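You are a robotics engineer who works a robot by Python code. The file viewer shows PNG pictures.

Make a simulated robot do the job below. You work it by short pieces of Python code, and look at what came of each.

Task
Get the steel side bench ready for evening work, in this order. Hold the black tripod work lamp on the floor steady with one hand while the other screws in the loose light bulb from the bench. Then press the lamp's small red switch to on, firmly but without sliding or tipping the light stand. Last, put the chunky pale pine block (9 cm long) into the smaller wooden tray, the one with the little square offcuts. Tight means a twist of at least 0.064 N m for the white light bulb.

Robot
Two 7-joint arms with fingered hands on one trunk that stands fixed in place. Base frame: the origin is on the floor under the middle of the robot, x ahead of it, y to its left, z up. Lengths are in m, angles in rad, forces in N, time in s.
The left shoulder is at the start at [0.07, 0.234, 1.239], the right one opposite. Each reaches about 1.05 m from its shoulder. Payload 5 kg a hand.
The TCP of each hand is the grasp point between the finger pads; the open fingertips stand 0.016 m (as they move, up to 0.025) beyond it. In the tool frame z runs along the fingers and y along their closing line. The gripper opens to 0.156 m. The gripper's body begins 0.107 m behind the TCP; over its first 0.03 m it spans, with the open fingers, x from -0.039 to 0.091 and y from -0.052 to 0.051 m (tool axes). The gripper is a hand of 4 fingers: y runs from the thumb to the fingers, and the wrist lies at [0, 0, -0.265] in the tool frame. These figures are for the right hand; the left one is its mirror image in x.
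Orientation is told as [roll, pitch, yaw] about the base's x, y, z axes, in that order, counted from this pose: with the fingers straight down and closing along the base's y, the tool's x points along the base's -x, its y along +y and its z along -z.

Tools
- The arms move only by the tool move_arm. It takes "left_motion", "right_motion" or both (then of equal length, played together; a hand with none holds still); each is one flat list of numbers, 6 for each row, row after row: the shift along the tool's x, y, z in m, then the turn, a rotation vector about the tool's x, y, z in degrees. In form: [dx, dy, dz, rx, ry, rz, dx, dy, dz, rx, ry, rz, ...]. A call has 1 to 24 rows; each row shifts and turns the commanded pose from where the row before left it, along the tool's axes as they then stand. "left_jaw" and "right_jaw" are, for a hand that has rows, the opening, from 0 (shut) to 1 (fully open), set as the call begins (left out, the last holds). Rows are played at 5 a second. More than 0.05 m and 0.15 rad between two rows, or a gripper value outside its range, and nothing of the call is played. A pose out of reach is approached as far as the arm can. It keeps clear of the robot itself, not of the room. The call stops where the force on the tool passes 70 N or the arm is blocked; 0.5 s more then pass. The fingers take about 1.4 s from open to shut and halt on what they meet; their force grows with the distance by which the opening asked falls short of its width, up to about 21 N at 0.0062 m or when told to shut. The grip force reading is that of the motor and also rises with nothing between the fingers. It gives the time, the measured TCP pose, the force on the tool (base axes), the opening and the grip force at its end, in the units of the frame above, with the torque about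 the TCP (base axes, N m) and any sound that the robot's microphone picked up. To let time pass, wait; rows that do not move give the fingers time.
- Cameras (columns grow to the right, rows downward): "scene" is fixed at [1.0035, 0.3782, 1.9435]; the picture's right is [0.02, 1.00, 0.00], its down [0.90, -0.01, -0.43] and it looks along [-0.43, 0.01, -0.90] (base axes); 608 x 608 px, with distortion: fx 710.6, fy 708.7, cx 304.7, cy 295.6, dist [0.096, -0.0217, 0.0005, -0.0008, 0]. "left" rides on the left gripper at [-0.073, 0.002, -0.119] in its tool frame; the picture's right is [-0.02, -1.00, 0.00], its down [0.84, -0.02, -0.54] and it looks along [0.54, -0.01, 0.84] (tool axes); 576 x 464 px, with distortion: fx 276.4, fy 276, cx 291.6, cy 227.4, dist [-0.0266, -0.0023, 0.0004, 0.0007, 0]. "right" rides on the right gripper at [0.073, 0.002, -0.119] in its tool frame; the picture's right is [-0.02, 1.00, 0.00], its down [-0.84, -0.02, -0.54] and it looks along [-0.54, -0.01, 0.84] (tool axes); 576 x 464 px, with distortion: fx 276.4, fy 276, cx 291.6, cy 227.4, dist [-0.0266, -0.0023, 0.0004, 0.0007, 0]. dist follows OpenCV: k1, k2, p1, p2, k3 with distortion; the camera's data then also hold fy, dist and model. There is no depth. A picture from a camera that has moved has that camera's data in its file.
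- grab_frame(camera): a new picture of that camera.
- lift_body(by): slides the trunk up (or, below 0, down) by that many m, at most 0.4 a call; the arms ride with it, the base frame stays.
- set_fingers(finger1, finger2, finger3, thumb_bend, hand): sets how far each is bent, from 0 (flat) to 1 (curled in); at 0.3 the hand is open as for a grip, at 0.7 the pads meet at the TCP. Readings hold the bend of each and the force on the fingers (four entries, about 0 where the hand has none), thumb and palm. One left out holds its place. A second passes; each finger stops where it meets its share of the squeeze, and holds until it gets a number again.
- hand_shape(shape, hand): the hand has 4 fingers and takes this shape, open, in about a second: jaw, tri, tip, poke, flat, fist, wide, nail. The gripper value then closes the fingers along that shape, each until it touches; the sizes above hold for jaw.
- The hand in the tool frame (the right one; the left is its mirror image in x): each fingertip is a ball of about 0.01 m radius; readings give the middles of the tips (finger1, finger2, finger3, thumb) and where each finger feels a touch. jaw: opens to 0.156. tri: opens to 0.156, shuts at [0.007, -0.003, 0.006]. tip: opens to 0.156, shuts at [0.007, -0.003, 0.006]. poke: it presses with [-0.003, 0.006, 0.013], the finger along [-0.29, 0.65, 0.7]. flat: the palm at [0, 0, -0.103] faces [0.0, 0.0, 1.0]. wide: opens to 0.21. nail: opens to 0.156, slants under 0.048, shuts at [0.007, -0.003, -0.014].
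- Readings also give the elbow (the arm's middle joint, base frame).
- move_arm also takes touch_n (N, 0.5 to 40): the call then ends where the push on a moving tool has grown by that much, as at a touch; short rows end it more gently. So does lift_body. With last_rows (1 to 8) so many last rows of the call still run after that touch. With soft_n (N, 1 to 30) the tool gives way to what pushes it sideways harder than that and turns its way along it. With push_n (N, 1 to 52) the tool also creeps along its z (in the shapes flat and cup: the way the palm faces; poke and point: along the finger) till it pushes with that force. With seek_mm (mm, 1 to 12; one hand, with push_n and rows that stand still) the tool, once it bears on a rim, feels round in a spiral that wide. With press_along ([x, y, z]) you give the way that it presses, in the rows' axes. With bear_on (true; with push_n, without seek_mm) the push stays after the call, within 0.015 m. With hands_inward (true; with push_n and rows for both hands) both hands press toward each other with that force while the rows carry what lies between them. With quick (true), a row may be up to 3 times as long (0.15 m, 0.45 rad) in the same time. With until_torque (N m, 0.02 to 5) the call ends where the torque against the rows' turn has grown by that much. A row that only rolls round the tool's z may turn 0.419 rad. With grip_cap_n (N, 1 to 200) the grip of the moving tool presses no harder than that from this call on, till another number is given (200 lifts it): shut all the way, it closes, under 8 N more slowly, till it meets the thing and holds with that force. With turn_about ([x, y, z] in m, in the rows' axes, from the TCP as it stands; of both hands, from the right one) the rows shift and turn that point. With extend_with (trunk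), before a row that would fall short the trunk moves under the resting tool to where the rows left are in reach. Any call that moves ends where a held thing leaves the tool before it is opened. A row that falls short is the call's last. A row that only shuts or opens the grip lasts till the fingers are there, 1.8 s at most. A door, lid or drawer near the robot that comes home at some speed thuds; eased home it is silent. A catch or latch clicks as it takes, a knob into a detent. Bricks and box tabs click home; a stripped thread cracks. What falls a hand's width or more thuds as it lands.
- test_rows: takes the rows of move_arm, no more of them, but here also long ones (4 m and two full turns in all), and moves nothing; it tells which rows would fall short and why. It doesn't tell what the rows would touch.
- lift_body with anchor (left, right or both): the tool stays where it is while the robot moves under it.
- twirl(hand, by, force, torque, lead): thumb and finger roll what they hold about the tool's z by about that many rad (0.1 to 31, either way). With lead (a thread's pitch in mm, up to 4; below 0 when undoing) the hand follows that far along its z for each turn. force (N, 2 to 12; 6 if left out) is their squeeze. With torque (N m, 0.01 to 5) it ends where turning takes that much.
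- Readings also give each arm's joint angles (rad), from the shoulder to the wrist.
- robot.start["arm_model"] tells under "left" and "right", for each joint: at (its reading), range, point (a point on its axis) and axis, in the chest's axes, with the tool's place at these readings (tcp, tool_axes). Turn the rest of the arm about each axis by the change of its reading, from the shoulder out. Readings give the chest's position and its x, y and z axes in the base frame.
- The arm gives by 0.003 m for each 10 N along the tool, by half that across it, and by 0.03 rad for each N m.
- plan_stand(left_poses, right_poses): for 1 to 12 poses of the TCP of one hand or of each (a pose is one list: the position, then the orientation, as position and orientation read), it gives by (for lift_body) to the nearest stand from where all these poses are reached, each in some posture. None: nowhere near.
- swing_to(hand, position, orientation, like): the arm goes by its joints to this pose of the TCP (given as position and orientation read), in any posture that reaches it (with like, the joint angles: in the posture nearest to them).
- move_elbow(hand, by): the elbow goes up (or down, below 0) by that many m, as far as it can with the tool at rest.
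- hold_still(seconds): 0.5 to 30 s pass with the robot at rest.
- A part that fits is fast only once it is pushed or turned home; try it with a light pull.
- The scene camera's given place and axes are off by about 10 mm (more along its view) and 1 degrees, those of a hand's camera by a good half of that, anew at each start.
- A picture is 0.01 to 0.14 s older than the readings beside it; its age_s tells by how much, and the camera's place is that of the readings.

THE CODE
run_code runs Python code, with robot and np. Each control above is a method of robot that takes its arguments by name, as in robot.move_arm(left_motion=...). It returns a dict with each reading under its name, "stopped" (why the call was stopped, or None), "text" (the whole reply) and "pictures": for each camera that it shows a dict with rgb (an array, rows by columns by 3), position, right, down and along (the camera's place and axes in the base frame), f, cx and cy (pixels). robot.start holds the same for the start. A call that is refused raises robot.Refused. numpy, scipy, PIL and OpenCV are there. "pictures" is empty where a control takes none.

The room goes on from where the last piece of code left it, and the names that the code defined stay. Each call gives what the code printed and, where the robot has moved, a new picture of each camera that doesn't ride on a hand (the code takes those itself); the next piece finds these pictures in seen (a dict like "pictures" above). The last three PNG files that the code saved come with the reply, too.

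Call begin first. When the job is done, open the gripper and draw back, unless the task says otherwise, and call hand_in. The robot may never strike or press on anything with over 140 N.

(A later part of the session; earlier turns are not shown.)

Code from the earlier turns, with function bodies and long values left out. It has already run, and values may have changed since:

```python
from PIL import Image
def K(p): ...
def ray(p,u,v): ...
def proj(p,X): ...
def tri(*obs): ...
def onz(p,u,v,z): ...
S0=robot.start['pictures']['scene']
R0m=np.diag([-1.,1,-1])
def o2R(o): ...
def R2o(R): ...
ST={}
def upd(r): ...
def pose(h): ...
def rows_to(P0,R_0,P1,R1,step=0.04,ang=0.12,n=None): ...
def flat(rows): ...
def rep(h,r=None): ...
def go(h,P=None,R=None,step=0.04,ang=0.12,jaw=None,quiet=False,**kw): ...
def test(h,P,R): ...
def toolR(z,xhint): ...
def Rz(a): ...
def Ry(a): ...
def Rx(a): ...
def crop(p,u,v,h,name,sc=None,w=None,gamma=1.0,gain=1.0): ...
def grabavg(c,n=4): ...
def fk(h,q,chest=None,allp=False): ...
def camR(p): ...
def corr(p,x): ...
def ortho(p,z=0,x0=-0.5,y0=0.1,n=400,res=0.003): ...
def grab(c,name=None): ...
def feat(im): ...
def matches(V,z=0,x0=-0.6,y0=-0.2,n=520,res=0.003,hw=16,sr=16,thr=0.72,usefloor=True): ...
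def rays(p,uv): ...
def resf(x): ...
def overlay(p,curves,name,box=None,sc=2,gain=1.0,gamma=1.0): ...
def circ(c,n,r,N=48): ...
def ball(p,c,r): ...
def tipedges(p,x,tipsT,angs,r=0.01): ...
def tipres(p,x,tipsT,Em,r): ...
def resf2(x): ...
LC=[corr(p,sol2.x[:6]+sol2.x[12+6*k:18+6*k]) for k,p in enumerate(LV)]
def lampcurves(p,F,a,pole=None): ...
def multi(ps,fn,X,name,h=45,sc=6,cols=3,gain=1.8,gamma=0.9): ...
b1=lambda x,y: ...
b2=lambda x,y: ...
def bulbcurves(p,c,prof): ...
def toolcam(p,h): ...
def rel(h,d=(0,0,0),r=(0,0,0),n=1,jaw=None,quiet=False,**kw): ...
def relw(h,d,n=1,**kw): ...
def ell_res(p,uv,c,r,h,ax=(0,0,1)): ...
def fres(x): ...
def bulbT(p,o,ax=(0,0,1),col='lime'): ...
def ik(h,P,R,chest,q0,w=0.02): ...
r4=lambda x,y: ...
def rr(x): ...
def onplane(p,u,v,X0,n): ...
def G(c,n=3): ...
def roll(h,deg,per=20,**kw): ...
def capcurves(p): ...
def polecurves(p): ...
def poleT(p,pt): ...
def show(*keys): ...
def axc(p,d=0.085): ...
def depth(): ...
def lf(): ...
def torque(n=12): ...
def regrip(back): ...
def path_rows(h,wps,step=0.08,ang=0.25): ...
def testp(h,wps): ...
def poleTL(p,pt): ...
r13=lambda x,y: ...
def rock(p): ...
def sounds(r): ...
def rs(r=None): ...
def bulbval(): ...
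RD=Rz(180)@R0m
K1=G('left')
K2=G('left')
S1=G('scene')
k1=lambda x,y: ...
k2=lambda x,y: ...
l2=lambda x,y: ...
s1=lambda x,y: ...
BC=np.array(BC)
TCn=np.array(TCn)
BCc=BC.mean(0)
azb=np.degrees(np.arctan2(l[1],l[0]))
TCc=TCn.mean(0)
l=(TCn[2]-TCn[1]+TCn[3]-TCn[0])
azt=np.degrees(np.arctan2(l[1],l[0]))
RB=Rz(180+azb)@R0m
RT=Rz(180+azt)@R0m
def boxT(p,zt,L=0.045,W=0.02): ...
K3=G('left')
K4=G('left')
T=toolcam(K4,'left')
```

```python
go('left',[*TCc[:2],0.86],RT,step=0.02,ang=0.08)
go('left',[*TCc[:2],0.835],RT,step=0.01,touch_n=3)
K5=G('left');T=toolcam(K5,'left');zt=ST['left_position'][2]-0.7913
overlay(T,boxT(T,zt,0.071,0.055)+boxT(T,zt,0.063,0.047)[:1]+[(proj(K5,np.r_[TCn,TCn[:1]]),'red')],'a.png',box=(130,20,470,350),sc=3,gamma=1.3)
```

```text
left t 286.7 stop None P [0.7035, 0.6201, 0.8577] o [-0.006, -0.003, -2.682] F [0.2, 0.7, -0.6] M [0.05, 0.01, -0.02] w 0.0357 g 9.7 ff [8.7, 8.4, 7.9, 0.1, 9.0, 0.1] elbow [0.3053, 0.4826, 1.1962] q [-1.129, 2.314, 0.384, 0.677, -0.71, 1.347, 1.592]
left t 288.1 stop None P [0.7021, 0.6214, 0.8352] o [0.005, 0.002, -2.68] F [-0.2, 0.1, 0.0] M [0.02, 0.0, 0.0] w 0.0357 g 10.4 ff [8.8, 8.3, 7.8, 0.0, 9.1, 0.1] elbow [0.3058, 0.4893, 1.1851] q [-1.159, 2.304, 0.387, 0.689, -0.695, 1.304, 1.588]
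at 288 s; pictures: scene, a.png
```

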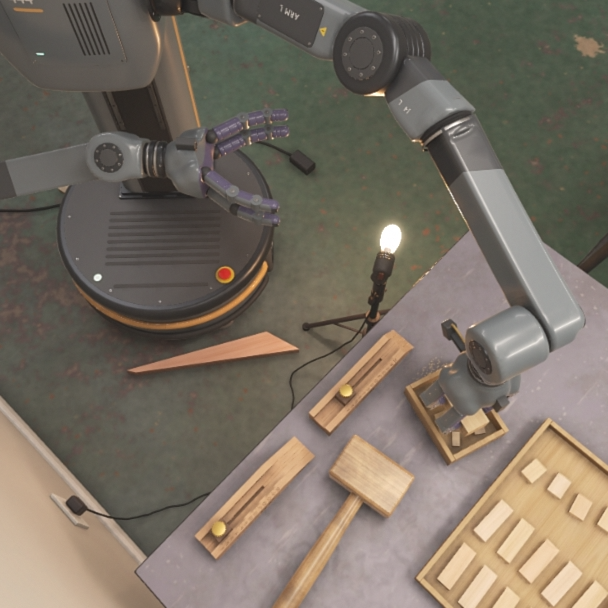

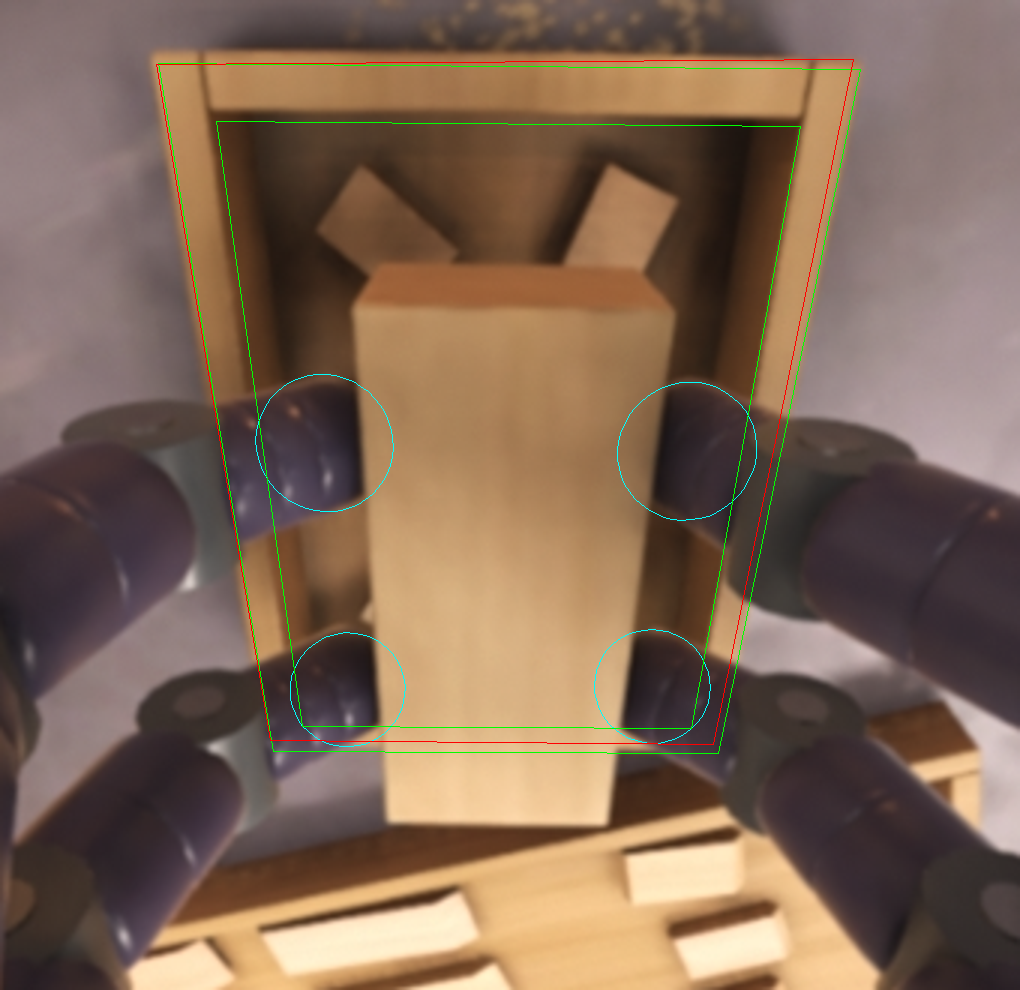

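```python
rel('left',[-0.0015,0.0005,0.026],n=4,touch_n=2)
if not ST['stopped']:
    r=rel('left',[0,0,0.02],n=20,touch_n=2);print(sounds(r))
upd(robot.hold_still(seconds=1));show('left_mean','left_touch','left_finger','left_position')
K6=G('left');overlay(K6,[],'a.png',box=(110,20,490,370),sc=3,gamma=1.1)
```

```text
left t 289.6 stop None P [0.7024, 0.6187, 0.8094] o [0.005, 0.002, -2.68] F [0.1, 0.2, -0.8] M [-0.02, -0.02, 0.04] w 0.0357 g 10.7 ff [8.7, 8.3, 7.7, 0.1, 9.2, 0.0] elbow [0.3156, 0.4789, 1.1877] q [-1.159, 2.354, 0.22, 0.716, -0.525, 1.23, 1.552]
left t 292.9 stop stopped in row 14 (left hand): the force on the tool changed by as much as was asked; the commanded pose now lies on the row's line, as far along as the tool got P [0.7013, 0.6187, 0.7968] o [0.005, 0.002, -2.68] F [-0.5, -0.4, 0.8] M [0.06, 0.03, 0.0] w 0.0356 g 9.6 ff [9.0, 8.4, 7.9, 0.0, 9.4, 0.0] elbow [0.3236, 0.4694, 1.1892] q [-1.161, 2.402, 0.089, 0.728, -0.38, 1.189, 1.511]
[]
    left_position: [0.7014, 0.6187, 0.7968]
    left_mean force: [0.0, -0.24, 1.05]
    left_finger forces: [9.1, 8.4, 8.0, 0.0, 9.4, 0.0]
    left_fingertips: [[-0.0224, 0.0271, 0.0069], [0.0223, 0.0272, 0.0056], [0.0215, -0.0262, 0.0061], [-0.022, -0.0262, 0.0058]]
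    left_touch: [[-0.0226, 0.0201, 0.0063], [0.0216, 0.0209, 0.006], [0.0223, -0.0189, 0.0061], [-0.022, -0.0202, 0.0056]]
at 294 s; pictures: scene, a.png
```

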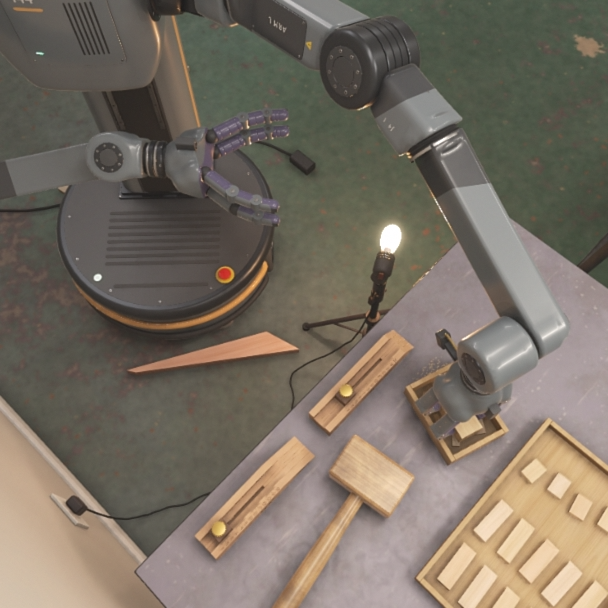

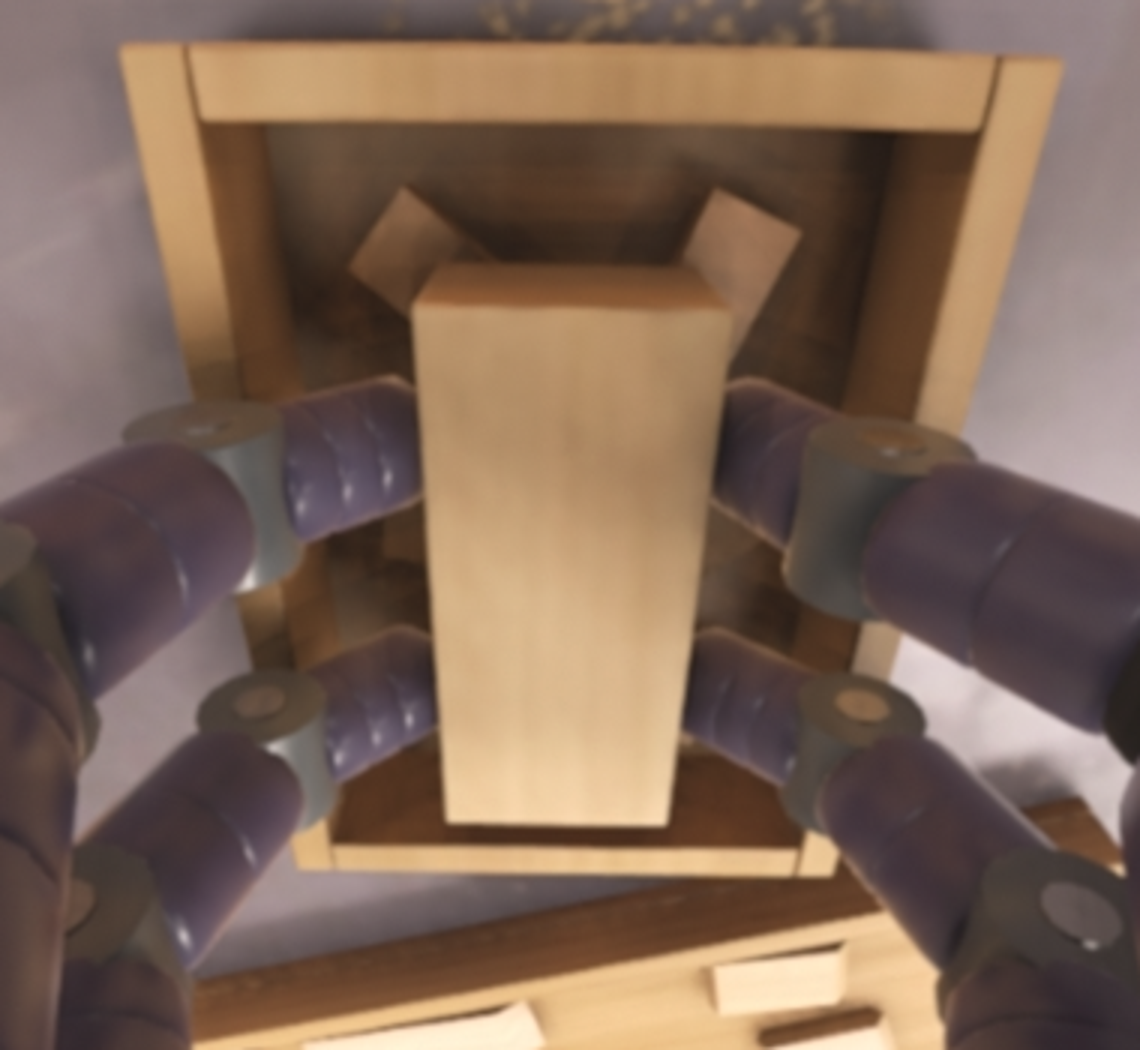

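```python
r=rel('left',jaw=0.285,n=5);print(sounds(r));show('left_touch','left_mean')
r=rel('left',[0,0,-0.03],n=5,touch_n=3);print(sounds(r))
r=rel('left',[0,0,-0.07],n=3,jaw=0.8);print(sounds(r))
upd(robot.hold_still(seconds=1))
K7=G('left');overlay(K7,[(proj(K7,np.r_[TCn,TCn[:1]]),'red')],'a.png',box=(150,30,450,300),sc=3,gamma=1.1)
```

```text
left t 296.0 stop None P [0.7013, 0.6189, 0.797] o [0.007, 0.002, -2.68] F [-0.4, 0.3, 1.6] M [-0.01, -0.01, -0.02] w 0.0436 g 0.1 ff [0.8, 1.3, 1.0, 0.1, 0.0, 0.0] elbow [0.323, 0.468, 1.1918] q [-1.161, 2.4, 0.089, 0.728, -0.38, 1.187, 1.51]
[]
    left_mean force: [-0.31, 0.87, 1.31]
    left_touch: [[-0.0217, 0.0484, 0.0025], [0.0218, 0.0475, 0.0033], [0.0222, -0.046, 0.0016], -]
left t 297.6 stop None P [0.7015, 0.6183, 0.8281] o [0.005, 0.005, -2.682] F [0.2, 0.1, 0.0] M [-0.03, 0.04, -0.01] w 0.0449 g 0.0 ff [0.0, 0.1, 0.0, 0.0, 0.0, 0.0] elbow [0.316, 0.4694, 1.2067] q [-1.091, 2.4, 0.07, 0.752, -0.401, 1.22, 1.52]
[]
left t 298.7 stop None P [0.7023, 0.6199, 0.8993] o [0.005, 0.005, -2.682] F [-0.1, -0.4, 1.0] M [-0.03, 0.01, -0.02] w 0.1208 g 0.0 ff [0.0, 0.1, 0.0, 0.0, 0.1, 0.0] elbow [0.309, 0.4661, 1.2337] q [-0.99, 2.421, 0.04, 0.728, -0.414, 1.326, 1.522]
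[]
at 300 s; pictures: scene, a.png
```

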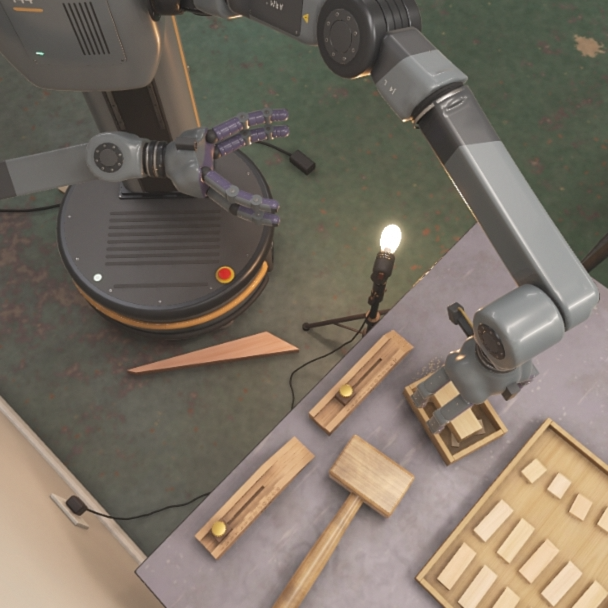

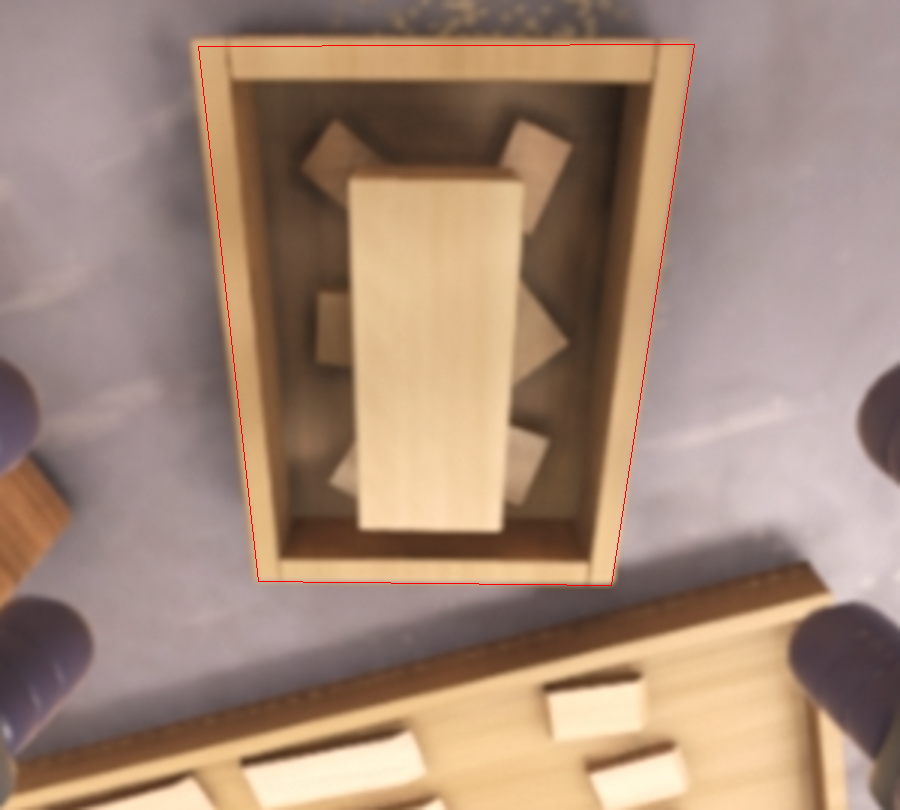

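```python
go('left',[0.62,0.62,0.98],RD,jaw=1.0)
go('left',[0.33,0.66,1.02],RD)
upd(robot.hold_still(seconds=2));print(sounds(ST))
Sf=G('scene');Lf=G('left')
Image.fromarray(np.hstack([np.array(overlay(p,[],None,box=(270,190,608,530),sc=2)) for p in (S0,Sf)])).save('a.png')
bl=(S0['rgb'].astype(float)*0.5+Sf['rgb']*0.5).astype('uint8');Image.fromarray(bl).resize((1216,1216),Image.BICUBIC).save('b.png')
print(bulbval(),ST['right_grip_width'],ST['left_grip_width'])
```

```text
left t 300.9 stop None P [0.6185, 0.6174, 0.9789] o [-0.004, 0.004, 3.137] F [-0.1, -0.4, -0.5] M [-0.04, 0.01, 0.01] w 0.1563 g 0.1 ff [0.1, 0.0, 0.0, 0.1, 0.0, 0.0] elbow [0.2155, 0.4953, 1.3043] q [-0.517, 2.307, -0.066, 1.084, -0.674, 1.367, 1.162]
left t 303.7 stop None P [0.3277, 0.6657, 1.0232] o [0.004, -0.005, 3.141] F [1.2, 0.0, -0.5] M [-0.02, -0.04, -0.01] w 0.1563 g 0.0 ff [0.0, 0.0, 0.1, 0.0, 0.0, 0.0] elbow [-0.058, 0.4953, 1.3157] q [0.661, 2.374, -0.897, 1.677, -0.972, 1.473, 1.059]
[]
[255. 255. 255.] 0.1549 0.1563
at 306 s; pictures: scene, a.png, b.png
```

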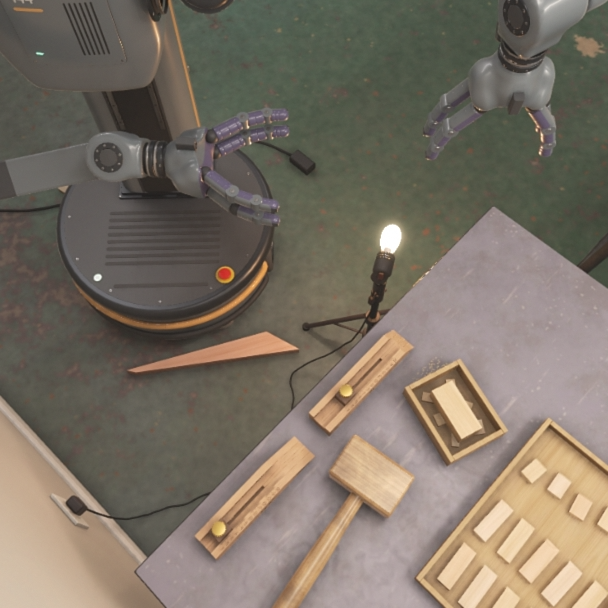

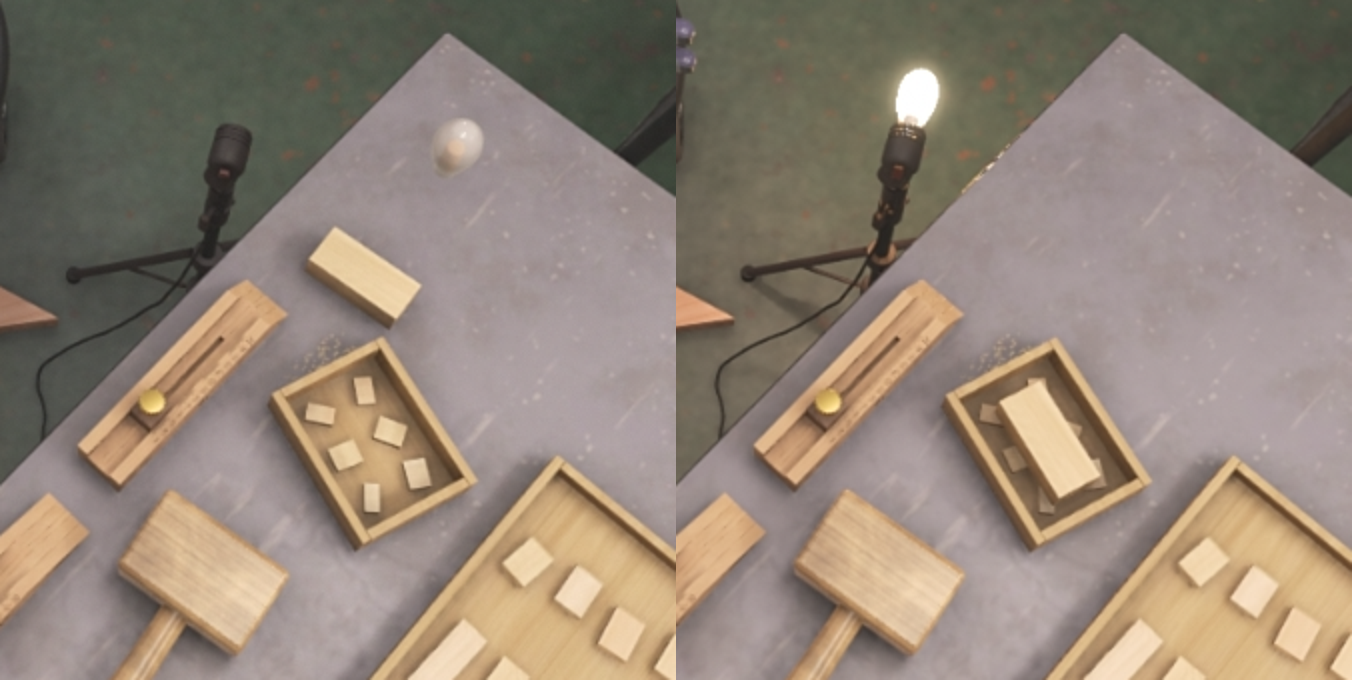

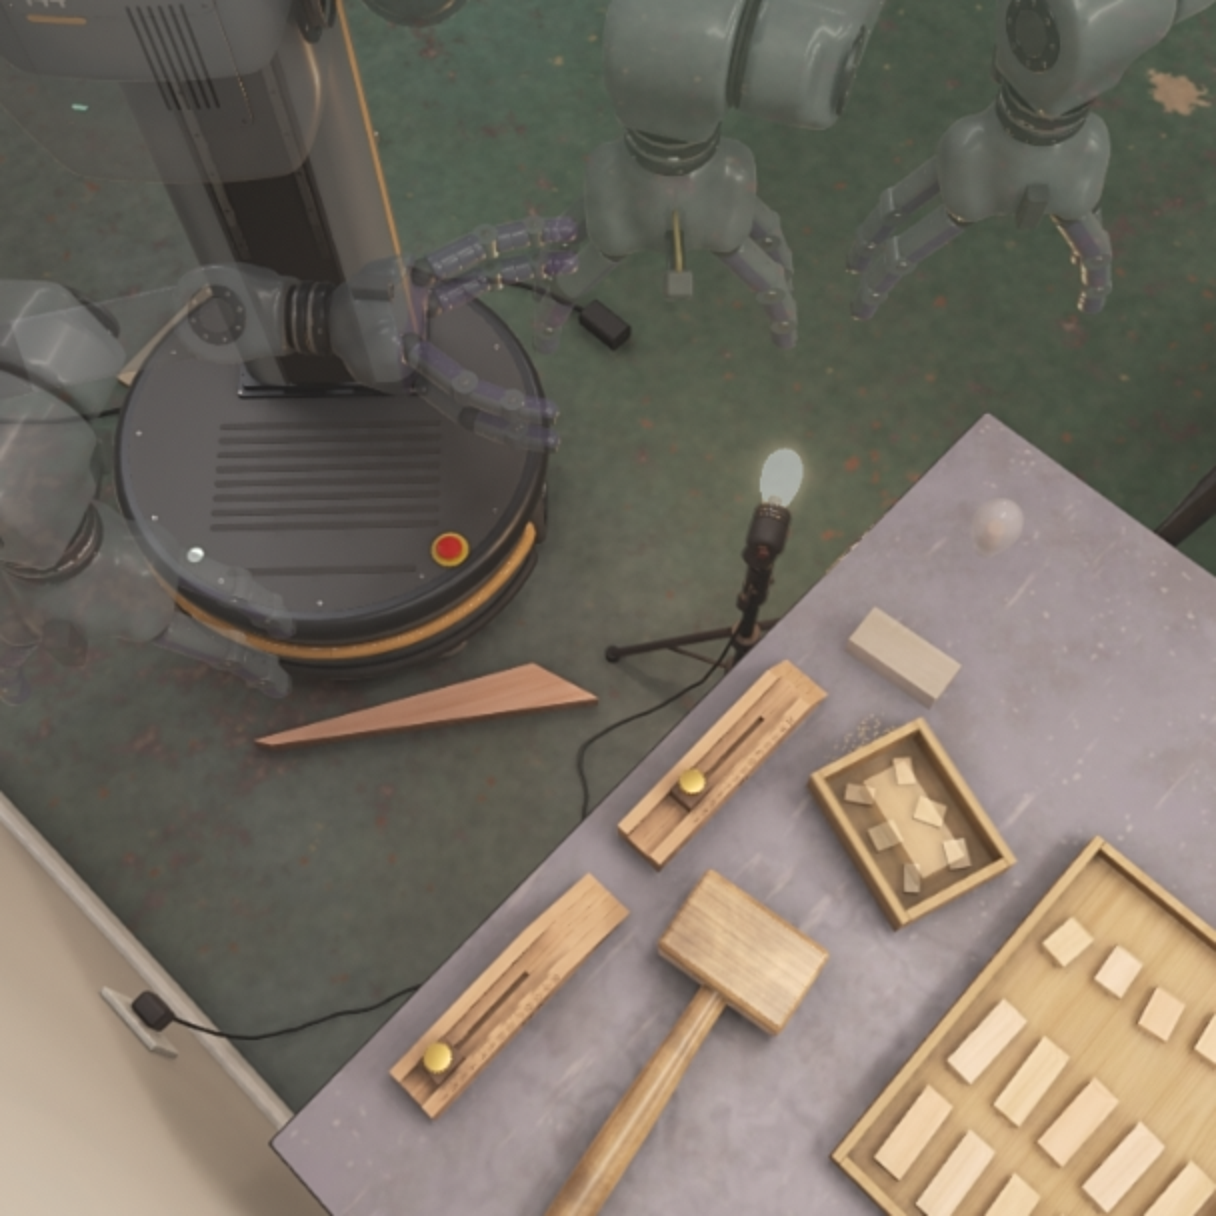

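Request:
hand_in()

```text
Handed in.
```

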